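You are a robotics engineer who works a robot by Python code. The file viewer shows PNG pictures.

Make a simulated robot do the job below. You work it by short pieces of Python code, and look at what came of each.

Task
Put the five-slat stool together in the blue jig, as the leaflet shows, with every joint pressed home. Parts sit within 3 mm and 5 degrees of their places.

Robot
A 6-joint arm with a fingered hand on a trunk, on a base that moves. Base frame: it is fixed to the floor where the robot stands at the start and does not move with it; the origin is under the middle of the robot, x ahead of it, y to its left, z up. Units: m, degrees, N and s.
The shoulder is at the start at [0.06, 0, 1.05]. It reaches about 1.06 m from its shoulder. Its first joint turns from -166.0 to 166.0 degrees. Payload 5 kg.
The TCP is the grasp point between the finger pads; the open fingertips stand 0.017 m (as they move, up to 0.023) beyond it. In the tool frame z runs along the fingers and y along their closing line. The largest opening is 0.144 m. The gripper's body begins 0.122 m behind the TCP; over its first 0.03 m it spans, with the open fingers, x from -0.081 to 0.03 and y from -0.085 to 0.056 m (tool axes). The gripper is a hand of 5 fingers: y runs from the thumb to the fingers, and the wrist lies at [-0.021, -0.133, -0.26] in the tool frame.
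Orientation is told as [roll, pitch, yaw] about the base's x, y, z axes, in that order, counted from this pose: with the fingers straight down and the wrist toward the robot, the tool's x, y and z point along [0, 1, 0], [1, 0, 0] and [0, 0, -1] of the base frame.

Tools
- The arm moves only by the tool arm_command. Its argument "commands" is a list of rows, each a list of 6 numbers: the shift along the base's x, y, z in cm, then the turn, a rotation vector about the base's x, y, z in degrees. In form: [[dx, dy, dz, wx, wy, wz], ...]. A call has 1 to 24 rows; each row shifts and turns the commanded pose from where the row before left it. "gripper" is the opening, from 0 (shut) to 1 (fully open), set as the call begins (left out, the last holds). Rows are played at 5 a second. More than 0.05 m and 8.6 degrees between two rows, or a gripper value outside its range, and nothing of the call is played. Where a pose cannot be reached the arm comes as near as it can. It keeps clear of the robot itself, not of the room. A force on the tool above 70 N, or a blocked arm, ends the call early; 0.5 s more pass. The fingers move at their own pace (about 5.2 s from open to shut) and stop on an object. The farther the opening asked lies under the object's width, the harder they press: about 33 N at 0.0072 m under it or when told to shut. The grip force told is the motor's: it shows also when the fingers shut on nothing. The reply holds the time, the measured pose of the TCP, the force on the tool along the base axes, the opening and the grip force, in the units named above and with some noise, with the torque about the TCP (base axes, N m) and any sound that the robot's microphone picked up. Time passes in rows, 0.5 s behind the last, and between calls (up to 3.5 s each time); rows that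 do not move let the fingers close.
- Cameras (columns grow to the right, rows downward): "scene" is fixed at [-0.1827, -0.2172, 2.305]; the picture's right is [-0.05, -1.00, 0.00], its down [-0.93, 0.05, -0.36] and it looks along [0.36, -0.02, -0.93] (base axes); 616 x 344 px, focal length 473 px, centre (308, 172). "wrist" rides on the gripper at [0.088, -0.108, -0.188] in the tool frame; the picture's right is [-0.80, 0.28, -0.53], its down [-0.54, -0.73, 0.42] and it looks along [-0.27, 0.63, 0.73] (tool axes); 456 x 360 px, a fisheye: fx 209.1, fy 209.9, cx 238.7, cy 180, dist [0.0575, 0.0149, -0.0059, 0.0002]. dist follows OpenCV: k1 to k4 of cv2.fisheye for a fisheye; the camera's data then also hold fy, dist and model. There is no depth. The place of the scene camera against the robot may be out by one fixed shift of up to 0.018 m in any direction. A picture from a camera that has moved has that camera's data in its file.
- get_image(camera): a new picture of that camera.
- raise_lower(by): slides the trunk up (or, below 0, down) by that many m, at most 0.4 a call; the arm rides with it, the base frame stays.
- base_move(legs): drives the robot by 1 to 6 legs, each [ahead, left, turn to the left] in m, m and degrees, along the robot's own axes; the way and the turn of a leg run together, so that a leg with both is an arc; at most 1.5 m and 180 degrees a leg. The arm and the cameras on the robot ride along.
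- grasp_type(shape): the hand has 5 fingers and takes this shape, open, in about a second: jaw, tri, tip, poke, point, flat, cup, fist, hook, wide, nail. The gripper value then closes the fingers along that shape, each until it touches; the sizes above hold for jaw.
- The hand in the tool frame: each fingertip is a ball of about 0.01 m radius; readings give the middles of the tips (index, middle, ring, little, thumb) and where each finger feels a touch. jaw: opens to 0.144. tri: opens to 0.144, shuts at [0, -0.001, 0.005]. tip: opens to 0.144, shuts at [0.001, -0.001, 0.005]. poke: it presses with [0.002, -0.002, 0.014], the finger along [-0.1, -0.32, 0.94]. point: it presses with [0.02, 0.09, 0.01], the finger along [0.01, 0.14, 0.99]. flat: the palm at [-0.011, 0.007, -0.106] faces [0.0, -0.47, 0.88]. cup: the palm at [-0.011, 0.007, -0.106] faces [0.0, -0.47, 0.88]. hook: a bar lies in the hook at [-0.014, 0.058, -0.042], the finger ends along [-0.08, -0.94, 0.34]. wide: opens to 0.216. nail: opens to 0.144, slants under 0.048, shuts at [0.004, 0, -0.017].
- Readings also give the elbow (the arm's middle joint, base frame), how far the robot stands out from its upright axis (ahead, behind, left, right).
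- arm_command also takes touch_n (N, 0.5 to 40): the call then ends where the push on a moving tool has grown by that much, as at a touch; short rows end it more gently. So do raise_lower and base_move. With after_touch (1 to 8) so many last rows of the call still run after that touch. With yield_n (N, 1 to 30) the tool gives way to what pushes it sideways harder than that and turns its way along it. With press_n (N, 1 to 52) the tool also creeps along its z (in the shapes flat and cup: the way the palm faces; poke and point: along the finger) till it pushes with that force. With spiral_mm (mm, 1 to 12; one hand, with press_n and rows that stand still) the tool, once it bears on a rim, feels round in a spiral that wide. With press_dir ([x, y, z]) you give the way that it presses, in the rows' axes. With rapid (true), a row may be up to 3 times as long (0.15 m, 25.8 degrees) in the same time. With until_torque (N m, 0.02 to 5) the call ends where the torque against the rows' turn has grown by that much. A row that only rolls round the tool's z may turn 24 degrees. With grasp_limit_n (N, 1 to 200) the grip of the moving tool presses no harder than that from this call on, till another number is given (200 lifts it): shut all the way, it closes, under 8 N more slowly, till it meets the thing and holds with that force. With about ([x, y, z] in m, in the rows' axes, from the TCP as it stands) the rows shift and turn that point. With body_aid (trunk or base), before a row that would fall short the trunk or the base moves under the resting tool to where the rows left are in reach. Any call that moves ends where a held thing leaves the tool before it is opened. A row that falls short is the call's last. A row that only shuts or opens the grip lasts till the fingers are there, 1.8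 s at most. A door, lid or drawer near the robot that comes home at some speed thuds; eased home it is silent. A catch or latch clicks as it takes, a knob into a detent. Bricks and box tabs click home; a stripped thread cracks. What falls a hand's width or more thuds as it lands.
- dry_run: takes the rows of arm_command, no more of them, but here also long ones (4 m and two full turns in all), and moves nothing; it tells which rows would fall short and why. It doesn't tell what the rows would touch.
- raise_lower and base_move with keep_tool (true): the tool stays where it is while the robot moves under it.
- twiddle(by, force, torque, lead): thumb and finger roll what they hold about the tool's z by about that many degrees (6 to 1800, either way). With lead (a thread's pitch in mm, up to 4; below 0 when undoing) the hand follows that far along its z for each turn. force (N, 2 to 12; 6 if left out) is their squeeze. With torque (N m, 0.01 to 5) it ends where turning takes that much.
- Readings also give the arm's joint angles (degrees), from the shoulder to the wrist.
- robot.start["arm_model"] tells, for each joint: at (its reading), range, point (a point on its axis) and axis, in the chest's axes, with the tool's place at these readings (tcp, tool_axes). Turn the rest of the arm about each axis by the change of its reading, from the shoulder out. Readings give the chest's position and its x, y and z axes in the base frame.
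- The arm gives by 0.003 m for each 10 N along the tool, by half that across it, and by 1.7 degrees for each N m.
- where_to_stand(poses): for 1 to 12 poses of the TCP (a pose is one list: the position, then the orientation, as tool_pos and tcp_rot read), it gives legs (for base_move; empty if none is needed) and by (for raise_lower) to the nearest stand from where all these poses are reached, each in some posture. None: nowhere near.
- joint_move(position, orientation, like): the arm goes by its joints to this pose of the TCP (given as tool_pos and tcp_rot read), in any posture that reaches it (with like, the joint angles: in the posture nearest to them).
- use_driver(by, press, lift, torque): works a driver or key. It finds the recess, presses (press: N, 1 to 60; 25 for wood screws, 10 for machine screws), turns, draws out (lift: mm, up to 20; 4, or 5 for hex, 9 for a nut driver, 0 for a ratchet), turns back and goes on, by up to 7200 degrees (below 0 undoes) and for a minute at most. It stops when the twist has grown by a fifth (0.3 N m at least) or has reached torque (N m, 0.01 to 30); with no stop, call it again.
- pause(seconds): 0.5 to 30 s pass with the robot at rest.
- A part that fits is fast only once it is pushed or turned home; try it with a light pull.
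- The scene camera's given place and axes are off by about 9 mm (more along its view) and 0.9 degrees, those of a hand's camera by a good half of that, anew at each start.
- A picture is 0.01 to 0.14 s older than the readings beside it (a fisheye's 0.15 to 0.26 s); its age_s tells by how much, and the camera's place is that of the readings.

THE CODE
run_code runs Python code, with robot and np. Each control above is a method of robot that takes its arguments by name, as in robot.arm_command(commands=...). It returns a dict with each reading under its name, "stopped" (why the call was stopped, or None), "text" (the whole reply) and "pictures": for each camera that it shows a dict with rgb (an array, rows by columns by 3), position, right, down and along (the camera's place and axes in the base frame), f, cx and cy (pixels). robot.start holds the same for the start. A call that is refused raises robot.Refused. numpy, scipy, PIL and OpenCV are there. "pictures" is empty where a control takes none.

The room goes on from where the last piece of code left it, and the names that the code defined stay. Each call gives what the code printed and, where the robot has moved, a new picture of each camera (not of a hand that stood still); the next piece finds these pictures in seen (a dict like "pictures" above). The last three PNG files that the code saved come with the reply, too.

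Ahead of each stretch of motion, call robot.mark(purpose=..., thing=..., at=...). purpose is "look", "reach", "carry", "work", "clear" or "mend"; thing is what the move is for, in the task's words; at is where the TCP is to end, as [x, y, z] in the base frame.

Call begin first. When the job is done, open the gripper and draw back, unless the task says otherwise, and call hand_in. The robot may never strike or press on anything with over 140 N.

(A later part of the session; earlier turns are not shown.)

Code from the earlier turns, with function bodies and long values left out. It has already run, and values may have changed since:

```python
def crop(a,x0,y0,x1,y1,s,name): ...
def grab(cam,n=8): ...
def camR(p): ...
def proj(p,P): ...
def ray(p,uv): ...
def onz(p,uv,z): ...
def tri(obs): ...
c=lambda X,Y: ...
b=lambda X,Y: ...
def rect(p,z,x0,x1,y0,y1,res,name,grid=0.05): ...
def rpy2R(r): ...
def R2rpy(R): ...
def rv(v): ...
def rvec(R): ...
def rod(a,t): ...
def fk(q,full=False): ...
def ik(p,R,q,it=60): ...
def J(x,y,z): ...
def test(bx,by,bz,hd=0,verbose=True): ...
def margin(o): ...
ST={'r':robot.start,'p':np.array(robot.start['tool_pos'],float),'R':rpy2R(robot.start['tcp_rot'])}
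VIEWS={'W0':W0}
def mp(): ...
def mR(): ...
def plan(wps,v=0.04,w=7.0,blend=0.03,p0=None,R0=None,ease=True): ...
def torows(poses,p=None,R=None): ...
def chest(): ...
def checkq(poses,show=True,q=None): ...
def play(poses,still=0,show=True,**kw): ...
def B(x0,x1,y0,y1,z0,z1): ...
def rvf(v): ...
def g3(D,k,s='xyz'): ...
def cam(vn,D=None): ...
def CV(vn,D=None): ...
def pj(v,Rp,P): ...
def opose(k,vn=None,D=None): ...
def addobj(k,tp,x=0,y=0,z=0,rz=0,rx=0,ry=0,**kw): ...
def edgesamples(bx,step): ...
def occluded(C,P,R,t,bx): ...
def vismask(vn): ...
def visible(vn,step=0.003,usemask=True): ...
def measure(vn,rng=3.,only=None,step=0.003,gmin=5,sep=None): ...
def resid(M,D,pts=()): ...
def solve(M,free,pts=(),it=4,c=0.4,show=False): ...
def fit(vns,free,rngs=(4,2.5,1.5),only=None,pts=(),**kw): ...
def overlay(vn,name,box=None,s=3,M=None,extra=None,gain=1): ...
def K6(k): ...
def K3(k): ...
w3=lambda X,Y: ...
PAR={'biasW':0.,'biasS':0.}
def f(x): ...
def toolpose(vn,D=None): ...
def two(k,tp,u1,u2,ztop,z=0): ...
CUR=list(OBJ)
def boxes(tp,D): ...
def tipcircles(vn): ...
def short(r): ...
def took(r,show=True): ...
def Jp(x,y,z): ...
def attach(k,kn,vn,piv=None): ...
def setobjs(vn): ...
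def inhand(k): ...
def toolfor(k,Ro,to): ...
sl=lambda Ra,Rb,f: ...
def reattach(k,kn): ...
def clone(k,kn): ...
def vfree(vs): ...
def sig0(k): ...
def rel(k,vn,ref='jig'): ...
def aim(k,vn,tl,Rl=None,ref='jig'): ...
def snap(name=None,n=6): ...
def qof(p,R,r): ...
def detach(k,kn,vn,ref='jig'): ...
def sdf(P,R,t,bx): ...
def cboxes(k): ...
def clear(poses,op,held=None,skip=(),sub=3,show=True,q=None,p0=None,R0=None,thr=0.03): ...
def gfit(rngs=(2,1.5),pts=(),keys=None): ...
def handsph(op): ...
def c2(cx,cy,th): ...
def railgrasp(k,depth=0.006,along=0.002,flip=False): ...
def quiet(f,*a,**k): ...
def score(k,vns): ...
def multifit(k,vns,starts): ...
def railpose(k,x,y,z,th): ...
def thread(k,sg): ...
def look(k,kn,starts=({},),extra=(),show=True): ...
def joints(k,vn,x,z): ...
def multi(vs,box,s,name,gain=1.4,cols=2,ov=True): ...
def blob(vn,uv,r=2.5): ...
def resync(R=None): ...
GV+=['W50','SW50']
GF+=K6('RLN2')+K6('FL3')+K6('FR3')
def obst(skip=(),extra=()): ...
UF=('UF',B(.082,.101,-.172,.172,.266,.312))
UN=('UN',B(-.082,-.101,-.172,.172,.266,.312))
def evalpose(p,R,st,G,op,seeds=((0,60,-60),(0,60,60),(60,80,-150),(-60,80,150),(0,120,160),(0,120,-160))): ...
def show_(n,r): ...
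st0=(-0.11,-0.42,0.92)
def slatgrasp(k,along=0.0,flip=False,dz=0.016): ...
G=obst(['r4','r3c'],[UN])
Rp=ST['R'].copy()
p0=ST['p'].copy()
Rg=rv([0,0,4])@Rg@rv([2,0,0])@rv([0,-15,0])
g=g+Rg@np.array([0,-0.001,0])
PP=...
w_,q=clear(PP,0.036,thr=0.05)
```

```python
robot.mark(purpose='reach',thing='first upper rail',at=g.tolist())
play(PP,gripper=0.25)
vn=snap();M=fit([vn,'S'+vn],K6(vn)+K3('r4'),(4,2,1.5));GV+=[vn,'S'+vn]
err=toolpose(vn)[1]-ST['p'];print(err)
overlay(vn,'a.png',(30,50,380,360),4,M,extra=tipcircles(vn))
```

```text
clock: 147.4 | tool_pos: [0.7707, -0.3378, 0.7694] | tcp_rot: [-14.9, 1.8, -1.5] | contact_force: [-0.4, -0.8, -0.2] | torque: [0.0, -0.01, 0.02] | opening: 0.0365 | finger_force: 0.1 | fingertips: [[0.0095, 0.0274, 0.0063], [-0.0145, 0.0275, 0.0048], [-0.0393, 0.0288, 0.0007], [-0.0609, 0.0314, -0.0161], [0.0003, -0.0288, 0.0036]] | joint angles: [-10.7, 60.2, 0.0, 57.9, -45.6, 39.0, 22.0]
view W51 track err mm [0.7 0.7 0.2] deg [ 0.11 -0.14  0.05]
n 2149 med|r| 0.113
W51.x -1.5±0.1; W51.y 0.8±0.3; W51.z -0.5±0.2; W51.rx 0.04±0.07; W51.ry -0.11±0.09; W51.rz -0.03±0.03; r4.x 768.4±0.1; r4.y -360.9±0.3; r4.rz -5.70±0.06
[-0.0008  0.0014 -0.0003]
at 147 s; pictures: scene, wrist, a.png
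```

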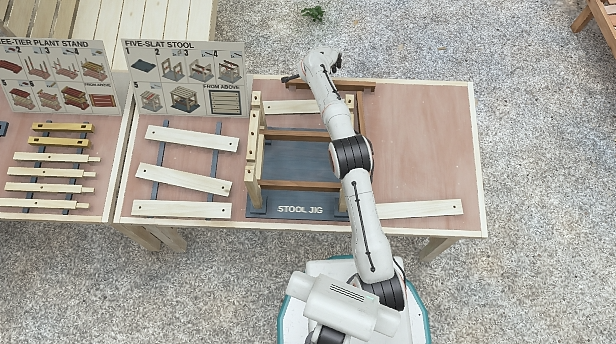

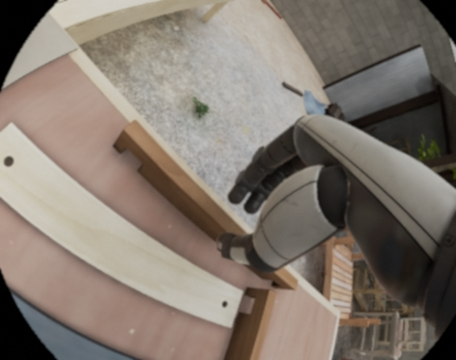

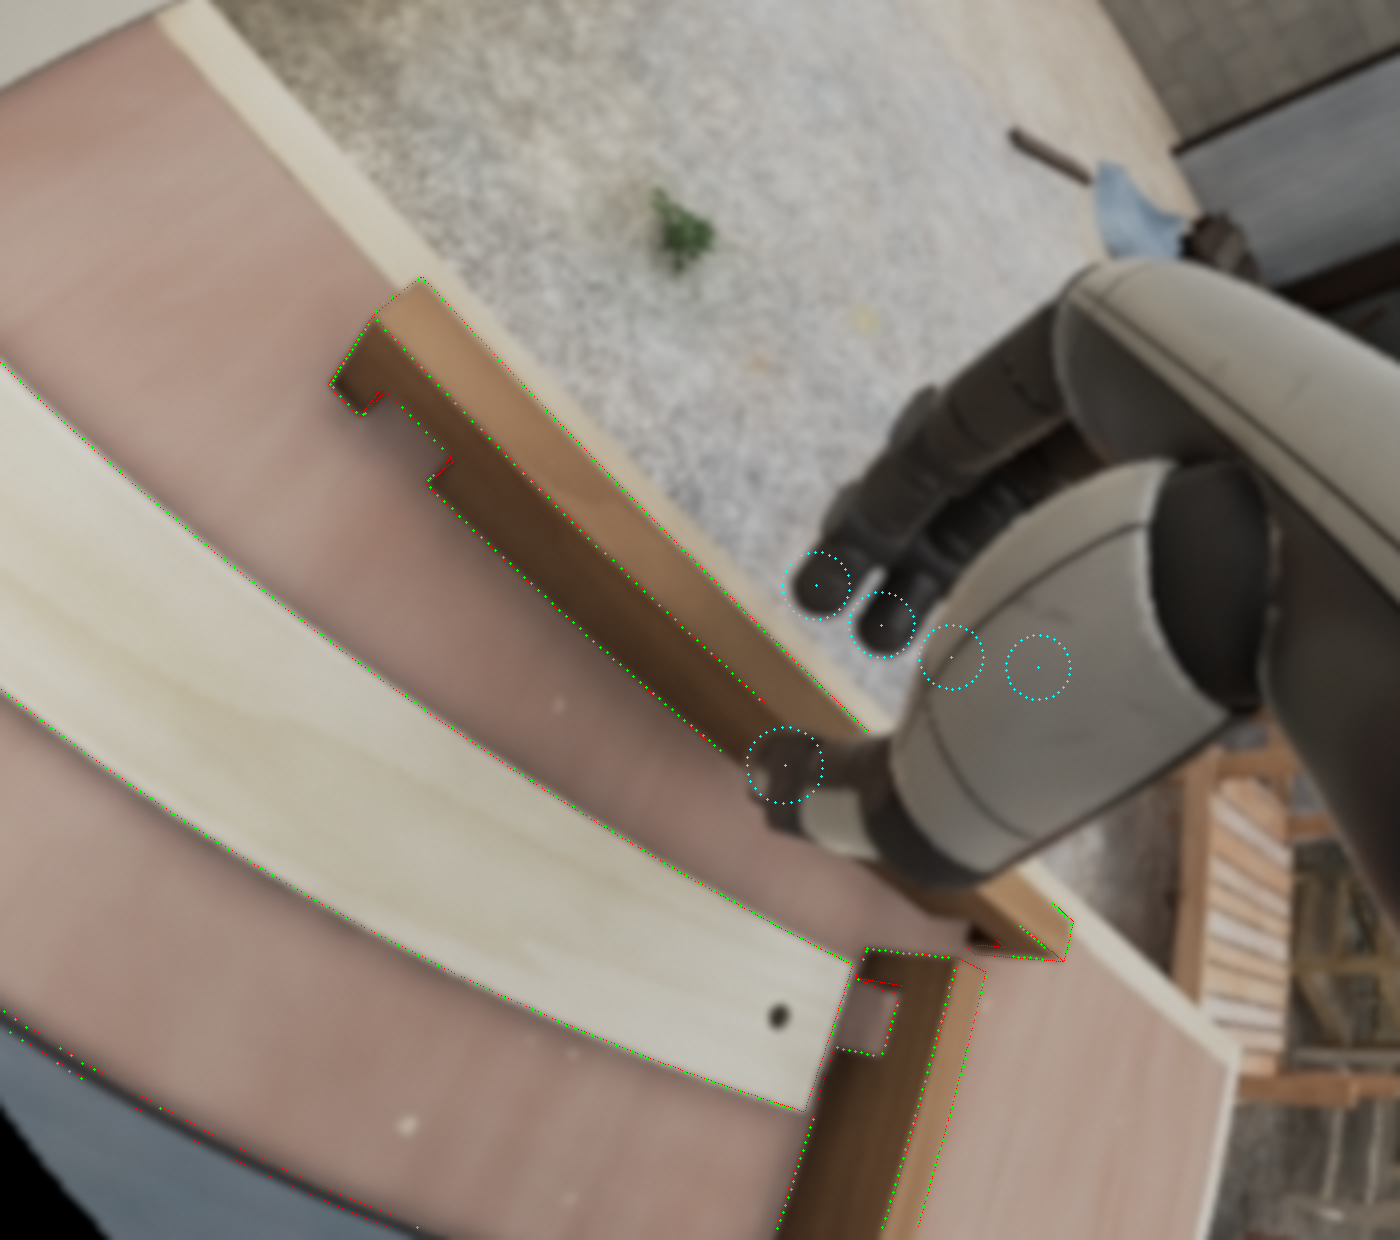

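```python
r=play(plan([(g+[0.0005,0,0.001],Rg)],v=0.014,ease=False),touch_n=5)
assert not r['stopped']
r=play([],still=1,gripper=0.0)
vn=snap()
attach('r4','r4h',vn,piv=[0,0.022,0.025]);setobjs(vn)
multifit('r4h',[vn,'S'+vn],[{'rz':a,'rx':b_} for a in(-2,0,2) for b_ in(0,5)])
M=fit([vn,'S'+vn],K6('r4h')+K6(vn),(2,1.5));print(rel('r4h',vn))
overlay(vn,'a.png',(30,50,380,360),4,M,gain=1.3)
p0,R0_=ST['p'],ST['R']
ZU=0.0122+PAR['f.H']-PAR['r.h']
pe,Re=railpose('r4h',0.0913,0,ZU+0.056,0)
PP=plan([(p0+[0,0,0.08],R0_),railpose('r4h',0.28,-0.04,0.33,0),railpose('r4h',0.2,-0.01,0.365,0),railpose('r4h',0.0913,0,0.362,0),(pe,Re)],v=0.04,w=6,blend=0.04);w_,q=clear(PP,0.018,'r4h')
print(robot.dry_run(commands=torows(PP))['text'])
```

```text
clock: 149.5 | tool_pos: [0.7689, -0.3379, 0.7312] | tcp_rot: [-14.9, 1.8, -1.5] | contact_force: [0.0, -0.4, 0.0] | torque: [-0.03, -0.03, -0.01] | opening: 0.0365 | finger_force: 0.0 | fingertips: [[0.0095, 0.0274, 0.0063], [-0.0145, 0.0275, 0.0048], [-0.0393, 0.0288, 0.0007], [-0.0609, 0.0314, -0.0161], [0.0003, -0.0288, 0.0036]] | joint angles: [-10.6, 63.8, 0.0, 57.2, -47.5, 36.4, 25.8]
clock: 151.4 | tool_pos: [0.7688, -0.3382, 0.7312] | tcp_rot: [-14.8, 2.0, -1.5] | contact_force: [0.4, 0.3, 0.8] | mean force: [-0.22, -0.19, 0.04] | torque: [0.08, -0.03, 0.05] | opening: 0.0165 | finger_force: 33.6 | fingertips: [[0.0083, 0.0198, 0.0052], [-0.0156, 0.0159, 0.0054], [-0.0396, 0.013, -0.0002], [-0.0602, 0.0172, -0.0168], [0.0019, -0.0164, 0.0033]] | touch: [[0.009, 0.0117, 0.0052], [-0.0139, 0.0091, 0.0046], [-0.0384, 0.0045, -0.0002], -, [0.0004, -0.0078, 0.0023]] | joint angles: [-10.6, 63.7, 0.0, 57.4, -47.3, 36.1, 25.8]
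view W52 track err mm [-1.3  0.5  0.5] deg [ 0.19 -0.09  0.06]
best 199.4 {'rz': 0, 'rx': 0}
n 2090 med|r| 0.126
r4h.x 1.2±0.2; r4h.y 2.4±0.3; r4h.z 4.7±0.4; r4h.rx 1.79±0.25; r4h.ry -0.24±0.16; r4h.rz 2.56±0.11; W52.x -0.3±0.1; W52.y -0.0±0.4; W52.z -1.2±0.2; W52.rx -0.02±0.08; W52.ry -0.20±0.09; W52.rz 0.08±0.03
(array([ 0.3548, -0.0913, -0.001 ]), array([-0.3629,  0.8568, -3.3609]))
0 [ 0.356 -0.07   0.047] [-11.  62.  58. -47.  37.  24.] dq1  held-table 4 tips-table 17 held-r3c 19
1 [ 0.356 -0.069  0.081] [-11.  59.  59. -45.  40.  21.] dq3  held-r3c 18 held-table 27
2 [ 0.352 -0.067  0.119] [-11.  55.  60. -44.  42.  18.] dq3  held-r3c 26
3 [ 0.342 -0.06   0.155] [-12.  51.  62. -43.  44.  16.] dq4  held-r3c 58
4 [ 0.33  -0.053  0.191] [-12.  47.  64. -43.  46.  14.] dq4  cam-FL3 72
5 [ 0.319 -0.045  0.227] [-13.  43.  65. -42.  49.  12.] dq3  cam-FL3 81
6 [ 0.308 -0.038  0.263] [-14.  40.  66. -42.  52.  10.] dq3  held-leaflet 89
7 [ 0.297 -0.031  0.299] [-15.  37.  65. -42.  55.   7.] dq3  held-leaflet 81
8 [ 0.285 -0.023  0.335] [-16.  34.  64. -42.  59.   4.] dq3  held-leaflet 80
9 [ 0.265 -0.014  0.362] [-17.  31.  66. -42.  62.   4.] dq3  held-leaflet 83
10 [ 0.234 -0.002  0.379] [-19.  26.  71. -44.  63.   6.] dq4  held-FL3 86
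11 [0.2   0.009 0.391] [-22.  21.  76. -46.  64.   8.] dq5  held-FL3 66
12 [0.163 0.015 0.394] [-24.  16.  83. -47.  63.  12.] dq6  held-FL3 51
13 [0.125 0.018 0.393] [-26.  11.  90. -49.  63.  16.] dq6  held-FL3 41
14 [0.096 0.021 0.383] [-28.   7.  95. -50.  62.  19.] dq5  held-FR3 34
15 [0.09  0.022 0.364] [-29.   7.  98. -51.  60.  23.] dq3  held-FL3 23 held-FR3 23
16 [0.089 0.022 0.352] [-29.   7. 100. -51.  58.  24.] dq1  held-FL3 11 held-FR3 11
every row is in reach
fingertips at the last pose, as now bent (base frame): [[0.531, -0.216, 1.046], [0.529, -0.239, 1.052], [0.527, -0.261, 1.062], [0.532, -0.278, 1.084], [0.497, -0.223, 1.05]]
at 151 s; pictures: scene, wrist, a.png
```

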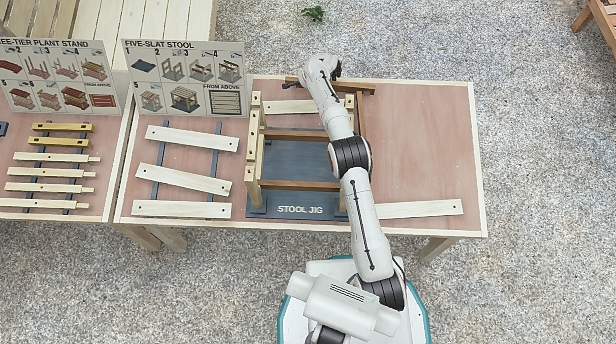

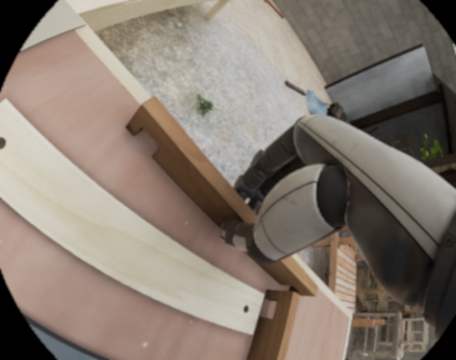

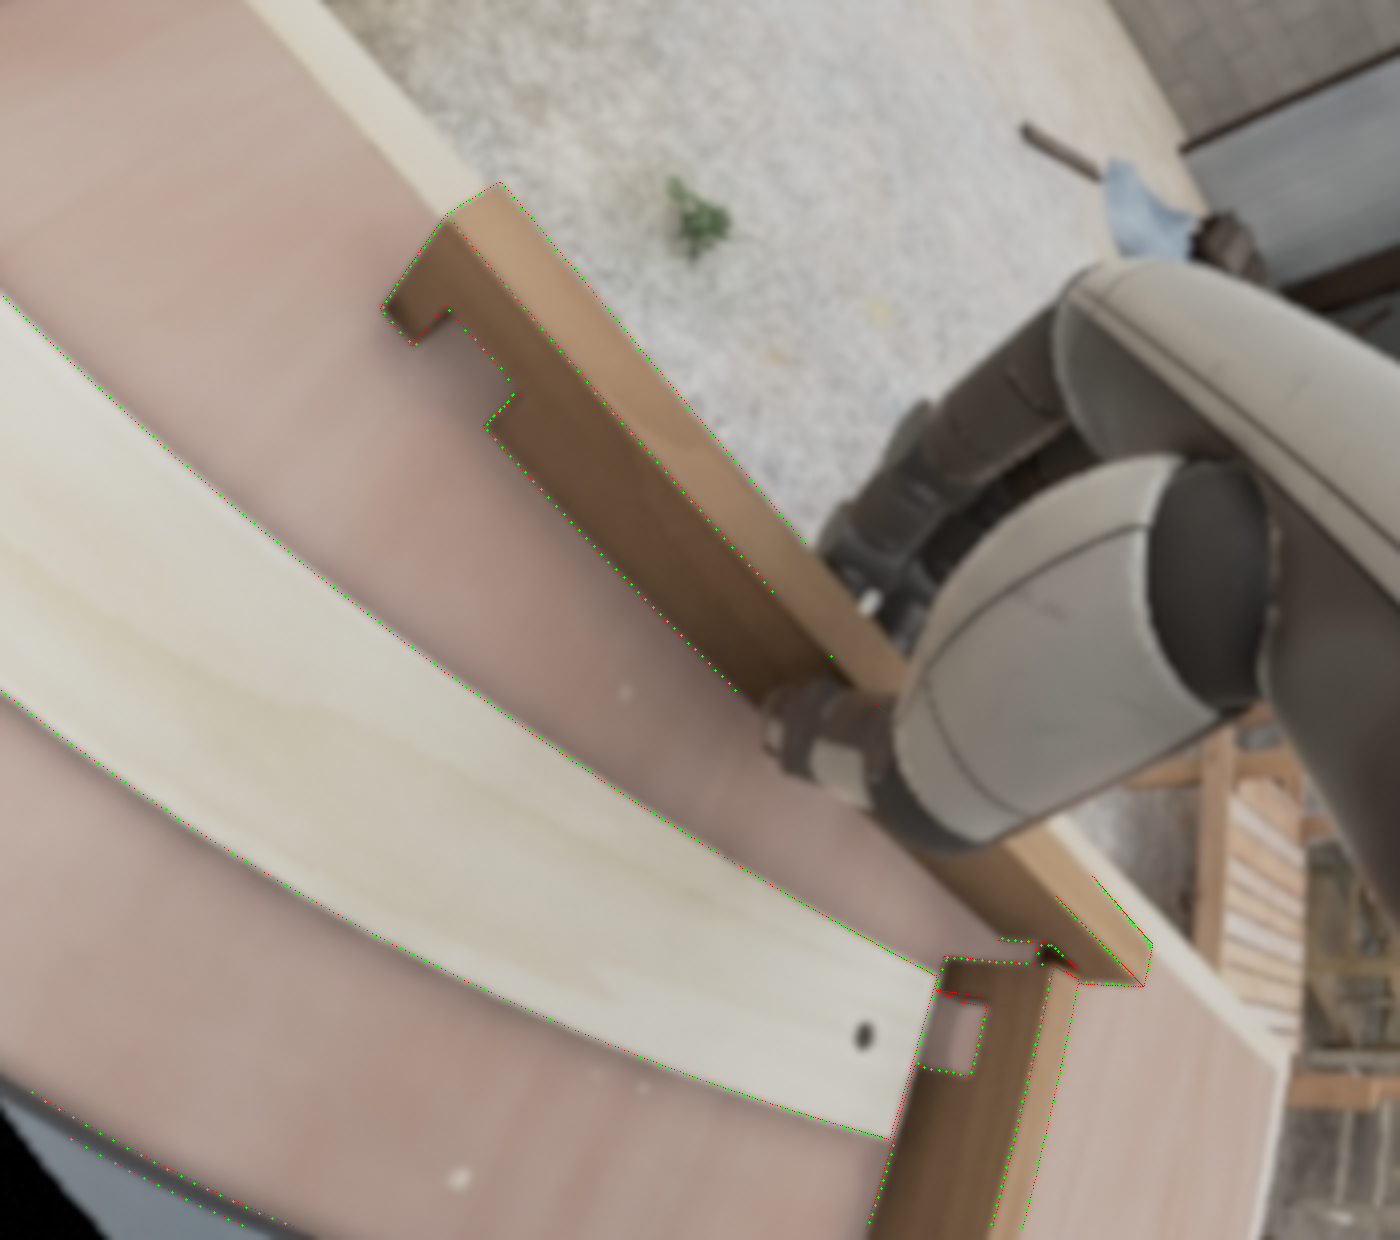

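```python
pe,Re=railpose('r4h',0.0913,0,ZU+0.062,0)
PP=plan([(p0+[0.003,0,0.09],R0_),railpose('r4h',0.28,-0.04,0.33,0),railpose('r4h',0.2,-0.01,0.365,0),railpose('r4h',0.0913,0,0.362,0),(pe,Re)],v=0.04,w=6,blend=0.04)
robot.mark(purpose='carry',thing='first upper rail',at=railpose('r4h',0.0913,0,ZU,0)[0].tolist())
play(PP)
vn=look('r4h','r4i',[{},{'ry':2},{'ry':-2},{'rz':2},{'rz':-2},{'ry':4}]);joints('r4i',vn,0.0913,PAR['f.H'])
```

```text
clock: 155.4 | tool_pos: [0.5139, -0.2235, 1.0588] | tcp_rot: [-14.6, 0.8, 1.6] | contact_force: [0.4, -0.4, -1.9] | torque: [-0.01, 0.0, -0.02] | opening: 0.0157 | finger_force: 33.7 | fingertips: [[0.0093, 0.0187, 0.0053], [-0.0161, 0.0164, 0.0055], [-0.0387, 0.0134, 0.0008], [-0.0602, 0.0172, -0.0168], [0.0013, -0.0162, 0.0029]] | touch: [[0.0093, 0.0127, 0.0054], [-0.0151, 0.0084, 0.005], [-0.0389, 0.006, -0.0003], -, [-0.0004, -0.0079, 0.0037]] | joint angles: [-28.8, 7.7, 0.0, 98.4, -51.3, 59.2, 23.6]
view W53 track err mm [0.9 0.4 1.2] deg [-0.08 -0.08 -0.26]
best 182.8 {'ry': -2}
n 2539 med|r| 0.126
r4i.x 1.7±0.3; r4i.y 2.5±0.3; r4i.z 5.1±0.4; r4i.rx -0.14±0.25; r4i.ry -0.59±0.15; r4i.rz 1.20±0.11; W53.x -1.3±0.1; W53.y 0.7±0.1; W53.z -1.3±0.2; W53.rx 0.04±0.04; W53.ry -0.01±0.03; W53.rz -0.03±0.02
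in jig mm [ 90.6   1.2 327.5] deg [-0.59 -0.6  -1.42]
 end 1 [ 94.2 145.7 326. ]
 end -1 [  87.  -143.3  328.9]
 joint FL3 [ 2.1  1.4 60.9]
 joint FR3 [-4.1  2.2 63.9]
at 155 s; pictures: scene, wrist, a.png
```

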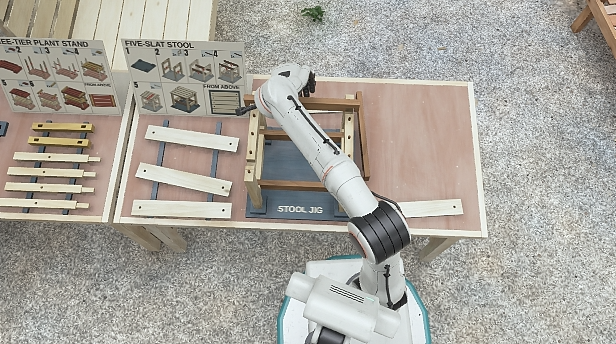

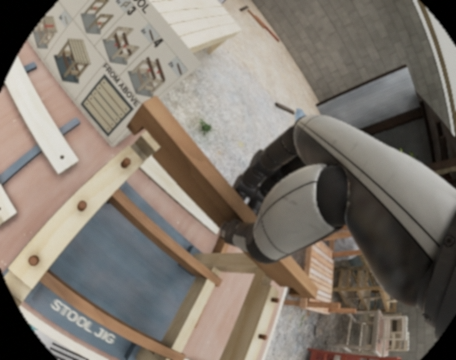

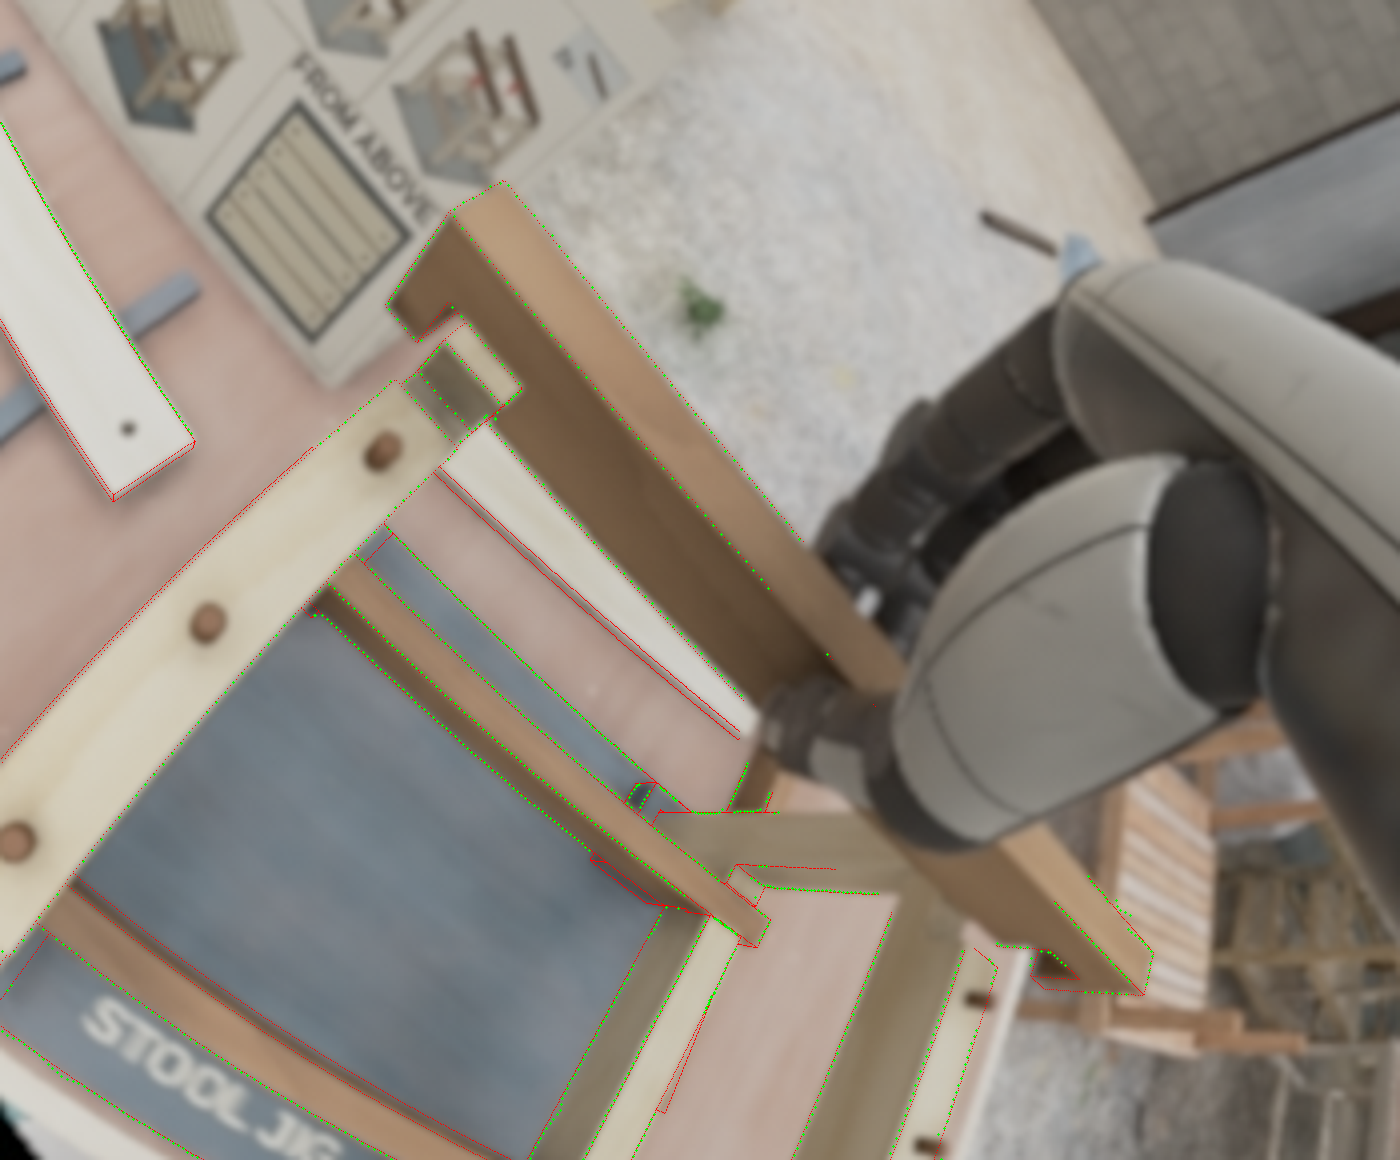

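```python
GV+=['W53','SW53'];GF+=K6('r4i')
M=gfit(keys=('n ','sx','sy','tz','wc','jig','FL3','FR3','r4i','RL'));RJ=opose('jig')[0]
def cur(pre): return [f for f in CUR if f.startswith(pre)][0]
def seat(x,zf):
    """pose in the jig frame of a part spanning both frames at frame coords x, zf"""
    Rj,tj=opose('jig');P=[]
    for F in('FL','FR'):
        R,t=opose(cur(F));P.append(Rj.T@(t+R@[x,0,zf]-tj))
    d=P[0]-P[1];return (P[0]+P[1])/2,rvf([0,0,np.degrees(np.arctan2(-d[0],d[1]))])
joints('r4i','W53',0.0913,PAR['f.H'])
ts,Rs=seat(0.0913,PAR['f.H']-PAR['r.h']);print(ts,rvec(Rs))
p1,R1=aim('r4i','W53',ts+[0,-0.0003,0.051],Rs);pe,Re=aim('r4i','W53',ts+[0,-0.0003,0.028],Rs)
r=play(plan([(p1,R1)],v=0.006,w=1,ease=False)+plan([(pe,Re)],v=0.006,ease=False,p0=p1,R0=R1),touch_n=4)
vn=look('r4i','r4j',[{},{'ry':2},{'ry':-2}]);joints('r4j',vn,0.0913,PAR['f.H'])
```

```text
n 51396 med|r| 0.116
f.lw 35.3±0.1; sx 131.9±0.1; sy 144.8±0.1; tz 700.7±0.4; wc.x -4.3±0.4; wc.y -4.9±0.3; wc.z 1.4±0.4; wc.rx 0.34±0.03; wc.ry -0.15±0.03; wc.rz -0.09±0.04; jig.x 422.5±0.4; jig.y -237.4±0.3; jig.rz -5.18±0.04; RLF2.x 91.1±0.2; RLF2.y 0.2±0.2; RLF2.z 96.9±0.2; RLF2.rx 0.07±0.09; RLF2.ry -0.30±0.15; RLF2.rz -0.12±0.07; RLN2.x -91.3±0.2; RLN2.y 0.7±0.4; RLN2.z 97.0±0.3; RLN2.rx 0.02±0.17; RLN2.ry -0.22±0.18; RLN2.rz -0.17±0.10; FL3.x 0.8±0.4; FL3.y 145.3±0.3; FL3.z 12.1±0.4; FL3.rx 0.10±0.06; FL3.ry -0.05±0.07; FL3.rz -0.04±0.04; FR3.x -0.3±0.3; FR3.y -145.0±0.5; FR3.z 12.3±0.4; FR3.rx 0.00±0.10; FR3.ry -0.11±0.08; FR3.rz -0.06±0.10; r4i.x 1.9±0.4; r4i.y 2.5±0.4; r4i.z 5.2±0.5; r4i.rx -0.19±0.26; r4i.ry -0.48±0.16; r4i.rz 1.16±0.11
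 joint FL3 [ 1.9  1.4 61.3]
 joint FR3 [-3.7  1.6 63.6]
[ 0.0912 -0.0002  0.2662] [ 0.      0.     -0.2693]
clock: 157.3 | tool_pos: [0.5136, -0.2251, 1.0254] | tcp_rot: [-14.1, 1.4, 3.0] | contact_force: [-0.6, 0.7, -0.9] | torque: [0.02, -0.01, -0.01] | opening: 0.0161 | finger_force: 33.0 | fingertips: [[0.0093, 0.0187, 0.0053], [-0.0147, 0.0158, 0.0052], [-0.0388, 0.0128, -0.0003], [-0.0602, 0.0172, -0.0168], [0.0013, -0.0162, 0.0029]] | touch: [[0.0103, 0.0122, 0.0055], [-0.0146, 0.0091, 0.0051], [-0.0379, 0.0059, -0.0004], -, [0.0002, -0.0077, 0.0033]] | joint angles: [-27.9, 8.6, 0.0, 101.9, -49.9, 53.6, 25.7]
view W54 track err mm [ 0.4 -0.  -0. ] deg [-0.2   0.11  0.04]
best 186.8 {'ry': -2}
n 2909 med|r| 0.122
r4j.x 1.7±0.3; r4j.y 2.1±0.4; r4j.z 5.4±0.4; r4j.rx 0.36±0.28; r4j.ry 1.78±0.17; r4j.rz -0.48±0.13; W54.x -0.7±0.2; W54.y 1.8±0.1; W54.z -0.2±0.1; W54.rx -0.22±0.03; W54.ry 0.08±0.04; W54.rz -0.10±0.02
in jig mm [ 90.2   0.5 292.9] deg [1.37 0.95 0.33]
 end 1 [ 89.4 145.3 296.4]
 end -1 [  91.1 -144.3  289.4]
 joint FL3 [-2.   0.1 30.9]
 joint FR3 [ 1.   0.3 23.7]
at 157 s; pictures: scene, wrist, a.png
```

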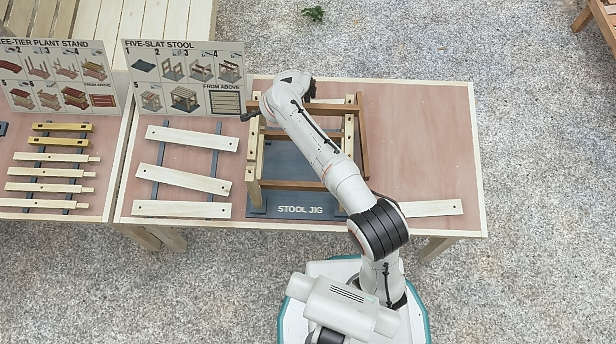

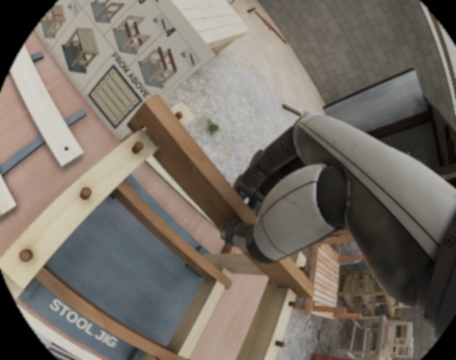

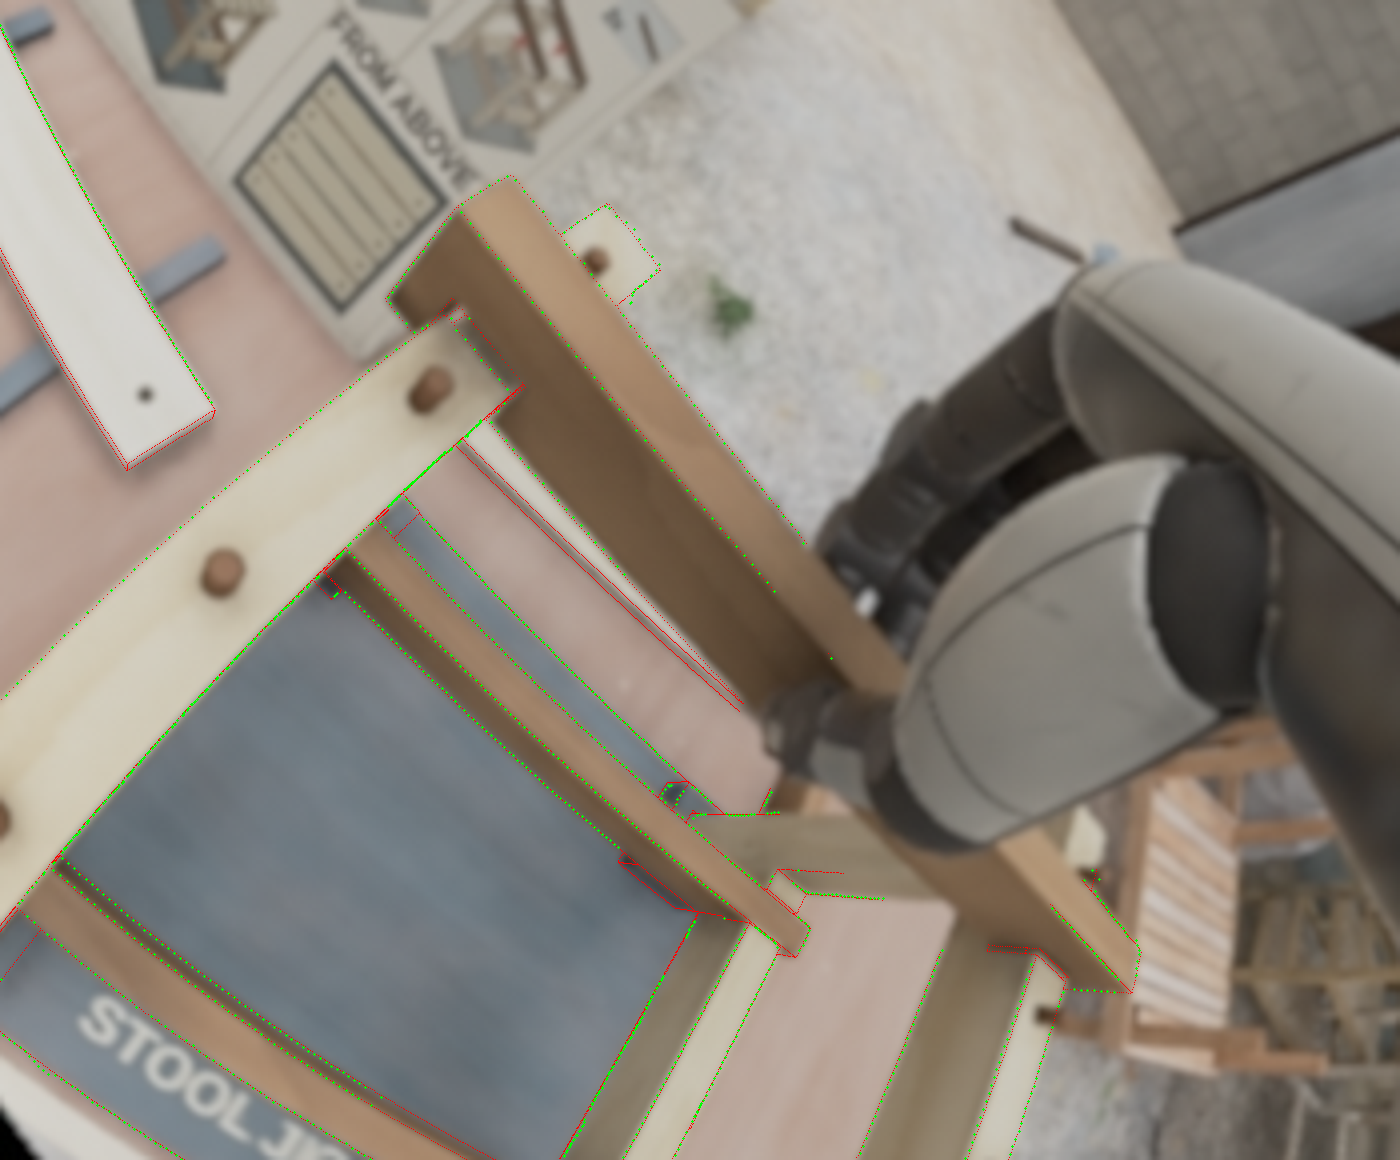

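```python
p1,R1=aim('r4j','W54',ts+[0,0.0005,0.0265],Rs@rv([0.6,0.5,0]))
r=play([(p1,R1)]+plan([(p1+[0,0,-0.029],R1)],v=0.004,ease=False,p0=p1,R0=R1),touch_n=7)
vn=look('r4j','r4k',[{},{'ry':2},{'ry':-2}]);joints('r4k',vn,0.0913,PAR['f.H'])
```

```text
clock: 159.5 | tool_pos: [0.5139, -0.2239, 0.9951] | tcp_rot: [-14.8, 1.1, 2.5] | contact_force: [-0.1, 1.1, -0.9] | torque: [-0.02, 0.0, -0.08] | opening: 0.0161 | finger_force: 33.5 | fingertips: [[0.0074, 0.0194, 0.0047], [-0.0147, 0.0158, 0.0052], [-0.0388, 0.0128, -0.0003], [-0.0602, 0.0172, -0.0168], [-0.0001, -0.0154, 0.0026]] | touch: [[0.0082, 0.0116, 0.004], [-0.0129, 0.0087, 0.0038], [-0.0382, 0.0049, -0.0004], -, [-0.0003, -0.0089, 0.0029]] | joint angles: [-28.4, 10.4, 0.0, 104.0, -52.9, 50.8, 31.4]
view W55 track err mm [0.4 1.9 0.4] deg [-0.03  0.08  0.09]
best 155.3 {'ry': 2}
n 2511 med|r| 0.131
r4k.x 0.9±0.3; r4k.y 1.9±0.5; r4k.z 5.3±0.5; r4k.rx -0.05±0.32; r4k.ry -1.40±0.23; r4k.rz 0.46±0.19; W55.x -0.1±0.2; W55.y 1.1±0.1; W55.z 0.4±0.1; W55.rx -0.20±0.04; W55.ry 0.00±0.05; W55.rz -0.07±0.02
in jig mm [ 91.6   0.2 265.4] deg [-0.57  0.06 -0.6 ]
 end 1 [ 93.1 145.  264. ]
 end -1 [  90.1 -144.5  266.9]
 joint FL3 [ 1.3  0.6 -1.5]
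 joint FR3 [-0.3  0.8  1.1]
at 160 s; pictures: scene, wrist, a.png
```

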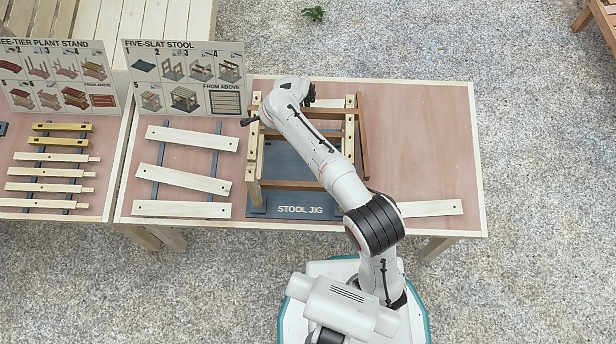

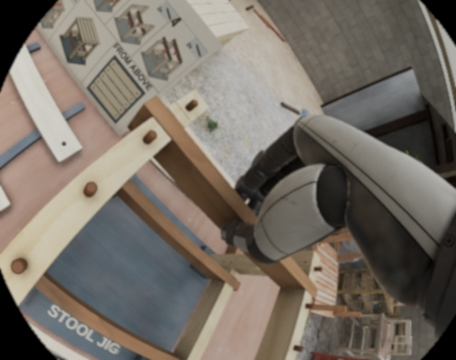

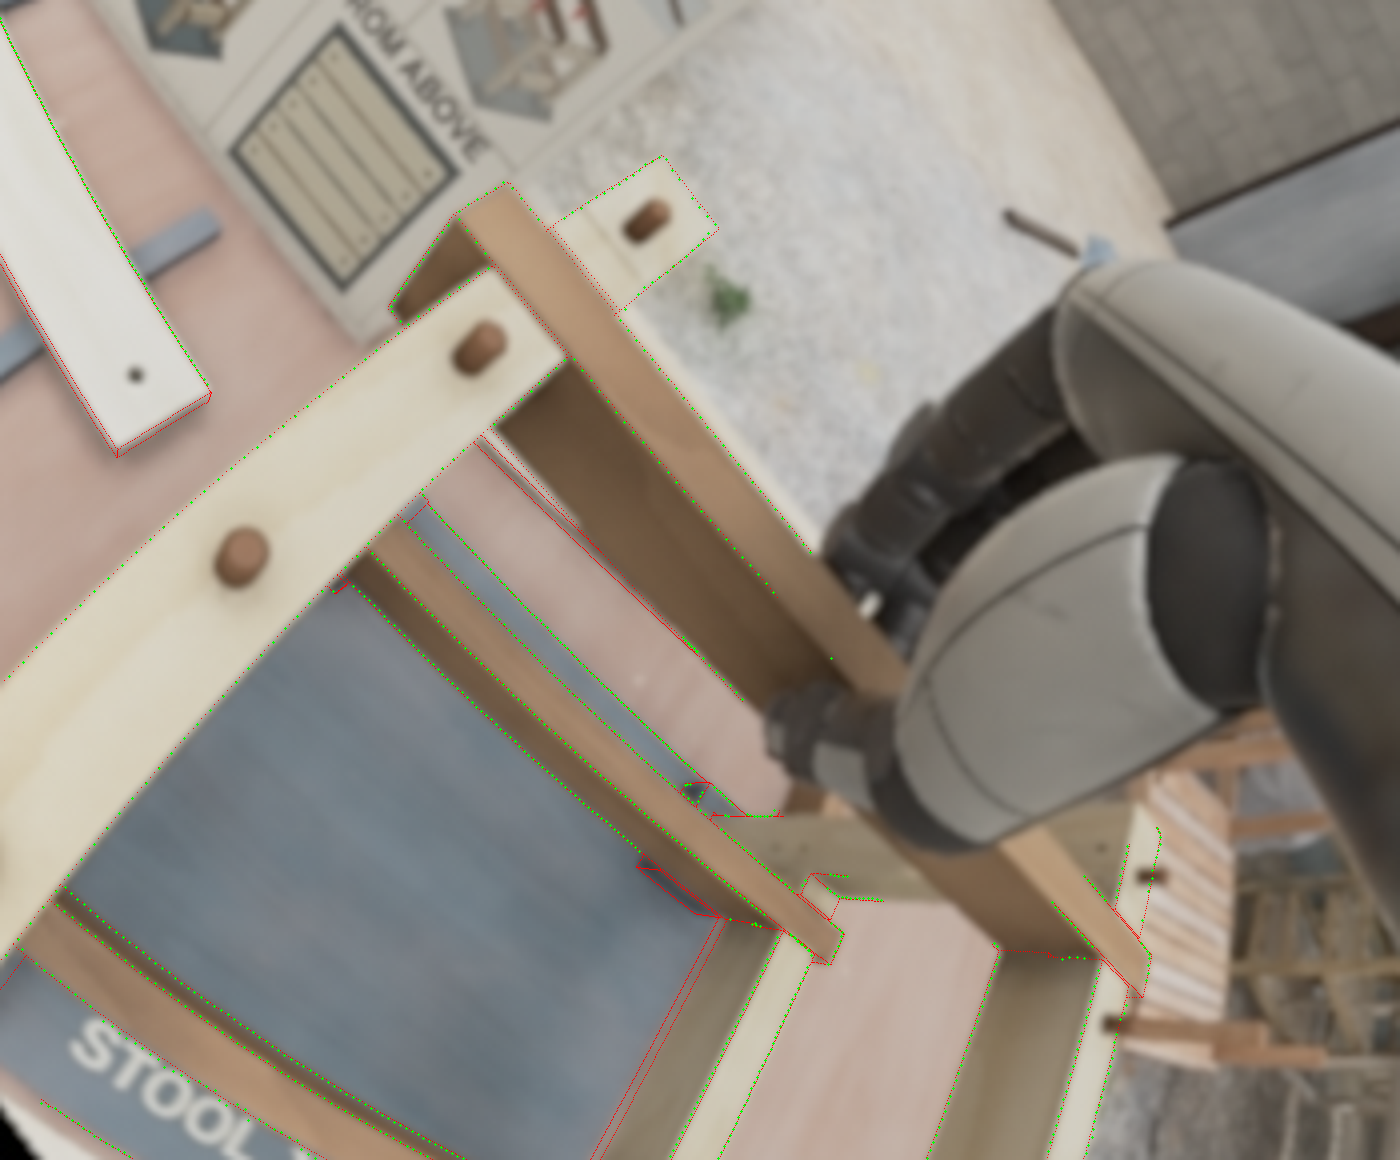

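```python
p0=ST['p'].copy();Rp=ST['R'].copy()
robot.mark(purpose='work',thing='first upper rail',at=(mp()-[0,0,0.001]).tolist())
r=play(plan([(p0+[0,0,-0.008],Rp)],v=0.004,ease=False),still=1)
robot.mark(purpose='clear',thing='first upper rail',at=(p0+[0,0,0.08]).tolist())
r=play([(p0,Rp)],still=3,gripper=0.22)
detach('r4k','RUF','W55')
vn=snap();M=fit([vn,'S'+vn],K6('RUF')+K6(vn),(3,1.5));joints('RUF',vn,0.0913,PAR['f.H'])
g,Rg=railgrasp('r3c',0.009,0.044,True);Rg=rv([0,0,4])@Rg@rv([-4,0,0])@rv([0,6,0]);g=g+Rg@np.array([0,-0.001,0])
PP=plan([(Jp(0.093,0.02,0.385),Rp),(Jp(0.16,-0.13,0.39),sl(Rp,Rg,0.4)),(Jp(0.22,-0.255,0.30),sl(Rp,Rg,0.8)),(g+RJ@np.array([0.008,-0.008,0.10]),Rg),(g+[0,0,0.035],Rg)],v=0.042,w=7,blend=0.06)
w_,q=clear(PP,0.032,thr=0.04)
clear([(g,Rg)],0.032,p0=PP[-1][0],R0=Rg,q=q,thr=0.05)
print(robot.dry_run(commands=torows(PP+[(g,Rg)]))['text'])
```

```text
clock: 160.2 | tool_pos: [0.5146, -0.2239, 0.9969] | tcp_rot: [-14.7, 0.9, 2.6] | contact_force: [-0.8, 1.9, 12.0] | torque: [-0.01, 0.06, -0.07] | opening: 0.0169 | finger_force: 33.0 | fingertips: [[0.0071, 0.0181, 0.0047], [-0.0151, 0.0167, 0.0046], [-0.0386, 0.0127, -0.0016], [-0.0602, 0.0172, -0.0168], [-0.0001, -0.0154, 0.0026]] | touch: [[0.0085, 0.0127, 0.0043], [-0.014, 0.01, 0.0034], [-0.0384, 0.005, -0.0003], -, [-0.0023, -0.0099, 0.0032]] | joint angles: [-28.4, 10.5, 0.0, 104.2, -53.2, 50.2, 32.1]
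clock: 161.5 | tool_pos: [0.5139, -0.2249, 0.994] | tcp_rot: [-14.6, 1.0, 2.6] | contact_force: [-0.3, 0.4, 0.0] | mean force: [0.57, 0.19, 0.35] | torque: [0.02, 0.0, 0.01] | opening: 0.032 | finger_force: 0.0 | fingertips: [[0.0073, 0.0269, 0.0055], [-0.0158, 0.026, 0.0049], [-0.0404, 0.0258, 0.0005], [-0.061, 0.0297, -0.017], [-0.0002, -0.027, 0.0046]] | joint angles: [-28.4, 10.2, 0.0, 104.4, -52.9, 50.5, 31.6]
view W56 track err mm [-0.9  0.6 -0.9] deg [0.04 0.04 0.12]
n 2550 med|r| 0.113
RUF.x 91.5±0.4; RUF.y 0.2±0.2; RUF.z 265.0±0.5; RUF.rx -0.56±0.20; RUF.ry 0.21±0.30; RUF.rz -0.66±0.17; W56.x 0.0±0.2; W56.y 0.2±0.1; W56.z 0.7±0.1; W56.rx -0.11±0.04; W56.ry 0.01±0.05; W56.rz 0.02±0.02
 joint FL3 [ 1.4  0.5 -1.9]
 joint FR3 [-0.5  0.8  0.6]
0 [0.091 0.02  0.313] [-28.   9. 103. -52.  53.  29.] dq2  tips-RUF 4
1 [0.092 0.019 0.347] [-28.   8.  99. -50.  57.  23.] dq5  tips-RUF 6
2 [0.097 0.011 0.375] [-26.   7.  97. -47.  58.  16.] dq7  tips-RUF 32
3 [ 0.106 -0.01   0.385] [-22.   5.  97. -38.  55.   5.] dq11  tips-RUF 54
4 [ 0.118 -0.036  0.387] [-16.   5.  97. -26.  51. -11.] dq15  tips-RUF 62
5 [ 0.13  -0.063  0.388] [-10.   5.  96. -14.  51. -29.] dq18  tips-RUF 63
6 [ 0.142 -0.089  0.389] [ -4.   7.  93.  -3.  53. -47.] dq18  tips-FR3 63
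7 [ 0.154 -0.116  0.388] [  1.  10.  90.   4.  59. -64.] dq16  tips-FR3 53
8 [ 0.165 -0.14   0.38 ] [  6.  14.  85.   9.  66. -78.] dq14  tips-FR3 50
9 [ 0.176 -0.163  0.366] [  9.  19.  81.  11.  72. -90.] dq12  tips-FR3 49
10 [ 0.186 -0.185  0.35 ] [  13.   25.   75.   11.   80. -101.] dq10  tips-FR3 43
11 [ 0.197 -0.207  0.334] [  15.   32.   68.   10.   89. -111.] dq9  tips-FR3 43
12 [ 0.207 -0.229  0.318] [  17.   39.   59.    7.   99. -121.] dq9  tips-FR3 51
13 [ 0.215 -0.245  0.297] [  18.   47.   50.    3.  108. -129.] dq9  tips-FR3 60
14 [ 0.216 -0.247  0.265] [  19.   52.   46.    1.  112. -135.] dq6  fingers-FR3 57
15 [ 0.212 -0.24   0.227] [  18.   55.   46.    0.  113. -140.] dq4  fingers-FR3 47
16 [ 0.208 -0.232  0.188] [  17.   59.   45.   -0.  113. -145.] dq4  fingers-FR3 38
17 [ 0.203 -0.224  0.149] [  16.   62.   44.   -1.  114. -148.] dq3  fingers-FR3 29
18 [ 0.199 -0.218  0.11 ] [  16.   65.   45.    0.  111. -150.] dq2  fingers-FR3 21
19 [ 0.196 -0.215  0.084] [  16.   66.   47.    2.  108. -150.] dq2  fingers-FR3 17 tips-r3c 27
20 [ 0.194 -0.213  0.071] [  16.   67.   47.    3.  107. -150.] dq1  fingers-FR3 15 tips-r3c 16 tips-jig 30
0 [ 0.194 -0.213  0.036] [  16.   70.   46.    4.  104. -150.] dq3  tips-r3c 5 tips-jig 9 fingers-FR3 15 tips-table 20
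every row is in reach
fingertips at the last pose, as now bent (base frame): [[0.587, -0.44, 0.735], [0.611, -0.439, 0.732], [0.635, -0.438, 0.735], [0.657, -0.433, 0.75], [0.598, -0.493, 0.732]]
at 161 s; pictures: scene, wrist
```

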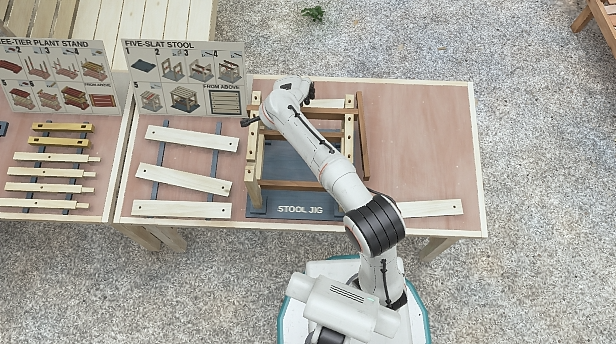

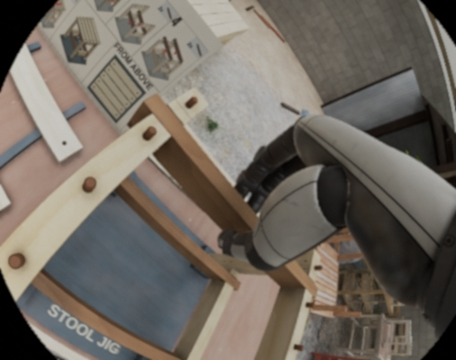

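```python
robot.mark(purpose='reach',thing='second upper rail',at=g.tolist())
play(PP)
vn=snap();M=fit([vn,'S'+vn],K6(vn)+K3('r3c'),(4,2,1.5));GV+=[vn,'S'+vn,'W56','SW56'];GF+=K6('RUF')
err=toolpose(vn)[1]-ST['p'];print(err)
overlay(vn,'a.png',(30,20,420,360),3.5,M,extra=tipcircles(vn))
overlay('S'+vn,'b.png',(230,60,430,230),6)
```

```text
clock: 166.1 | tool_pos: [0.5956, -0.4669, 0.7723] | tcp_rot: [6.4, -4.1, 93.9] | contact_force: [-1.2, -0.1, -0.4] | torque: [0.01, 0.02, 0.03] | opening: 0.032 | finger_force: 0.1 | fingertips: [[0.008, 0.0258, 0.0058], [-0.0157, 0.0246, 0.0053], [-0.0404, 0.0258, 0.0005], [-0.061, 0.0297, -0.017], [-0.0002, -0.027, 0.0046]] | joint angles: [15.4, 66.8, 0.0, 47.4, 2.2, 106.8, -150.1]
view W57 track err mm [-0.2 -0.6  1. ] deg [0.06 0.34 0.02]
n 3549 med|r| 0.132
W57.x -0.0±0.1; W57.y 0.4±0.2; W57.z 2.8±0.2; W57.rx -0.07±0.03; W57.ry 0.08±0.03; W57.rz 0.08±0.03; r3c.x 552.2±0.3; r3c.y -466.3±0.1; r3c.rz -90.21±0.06
[-0.0002 -0.0001  0.0038]
at 166 s; pictures: scene, wrist, a.png, b.png
```

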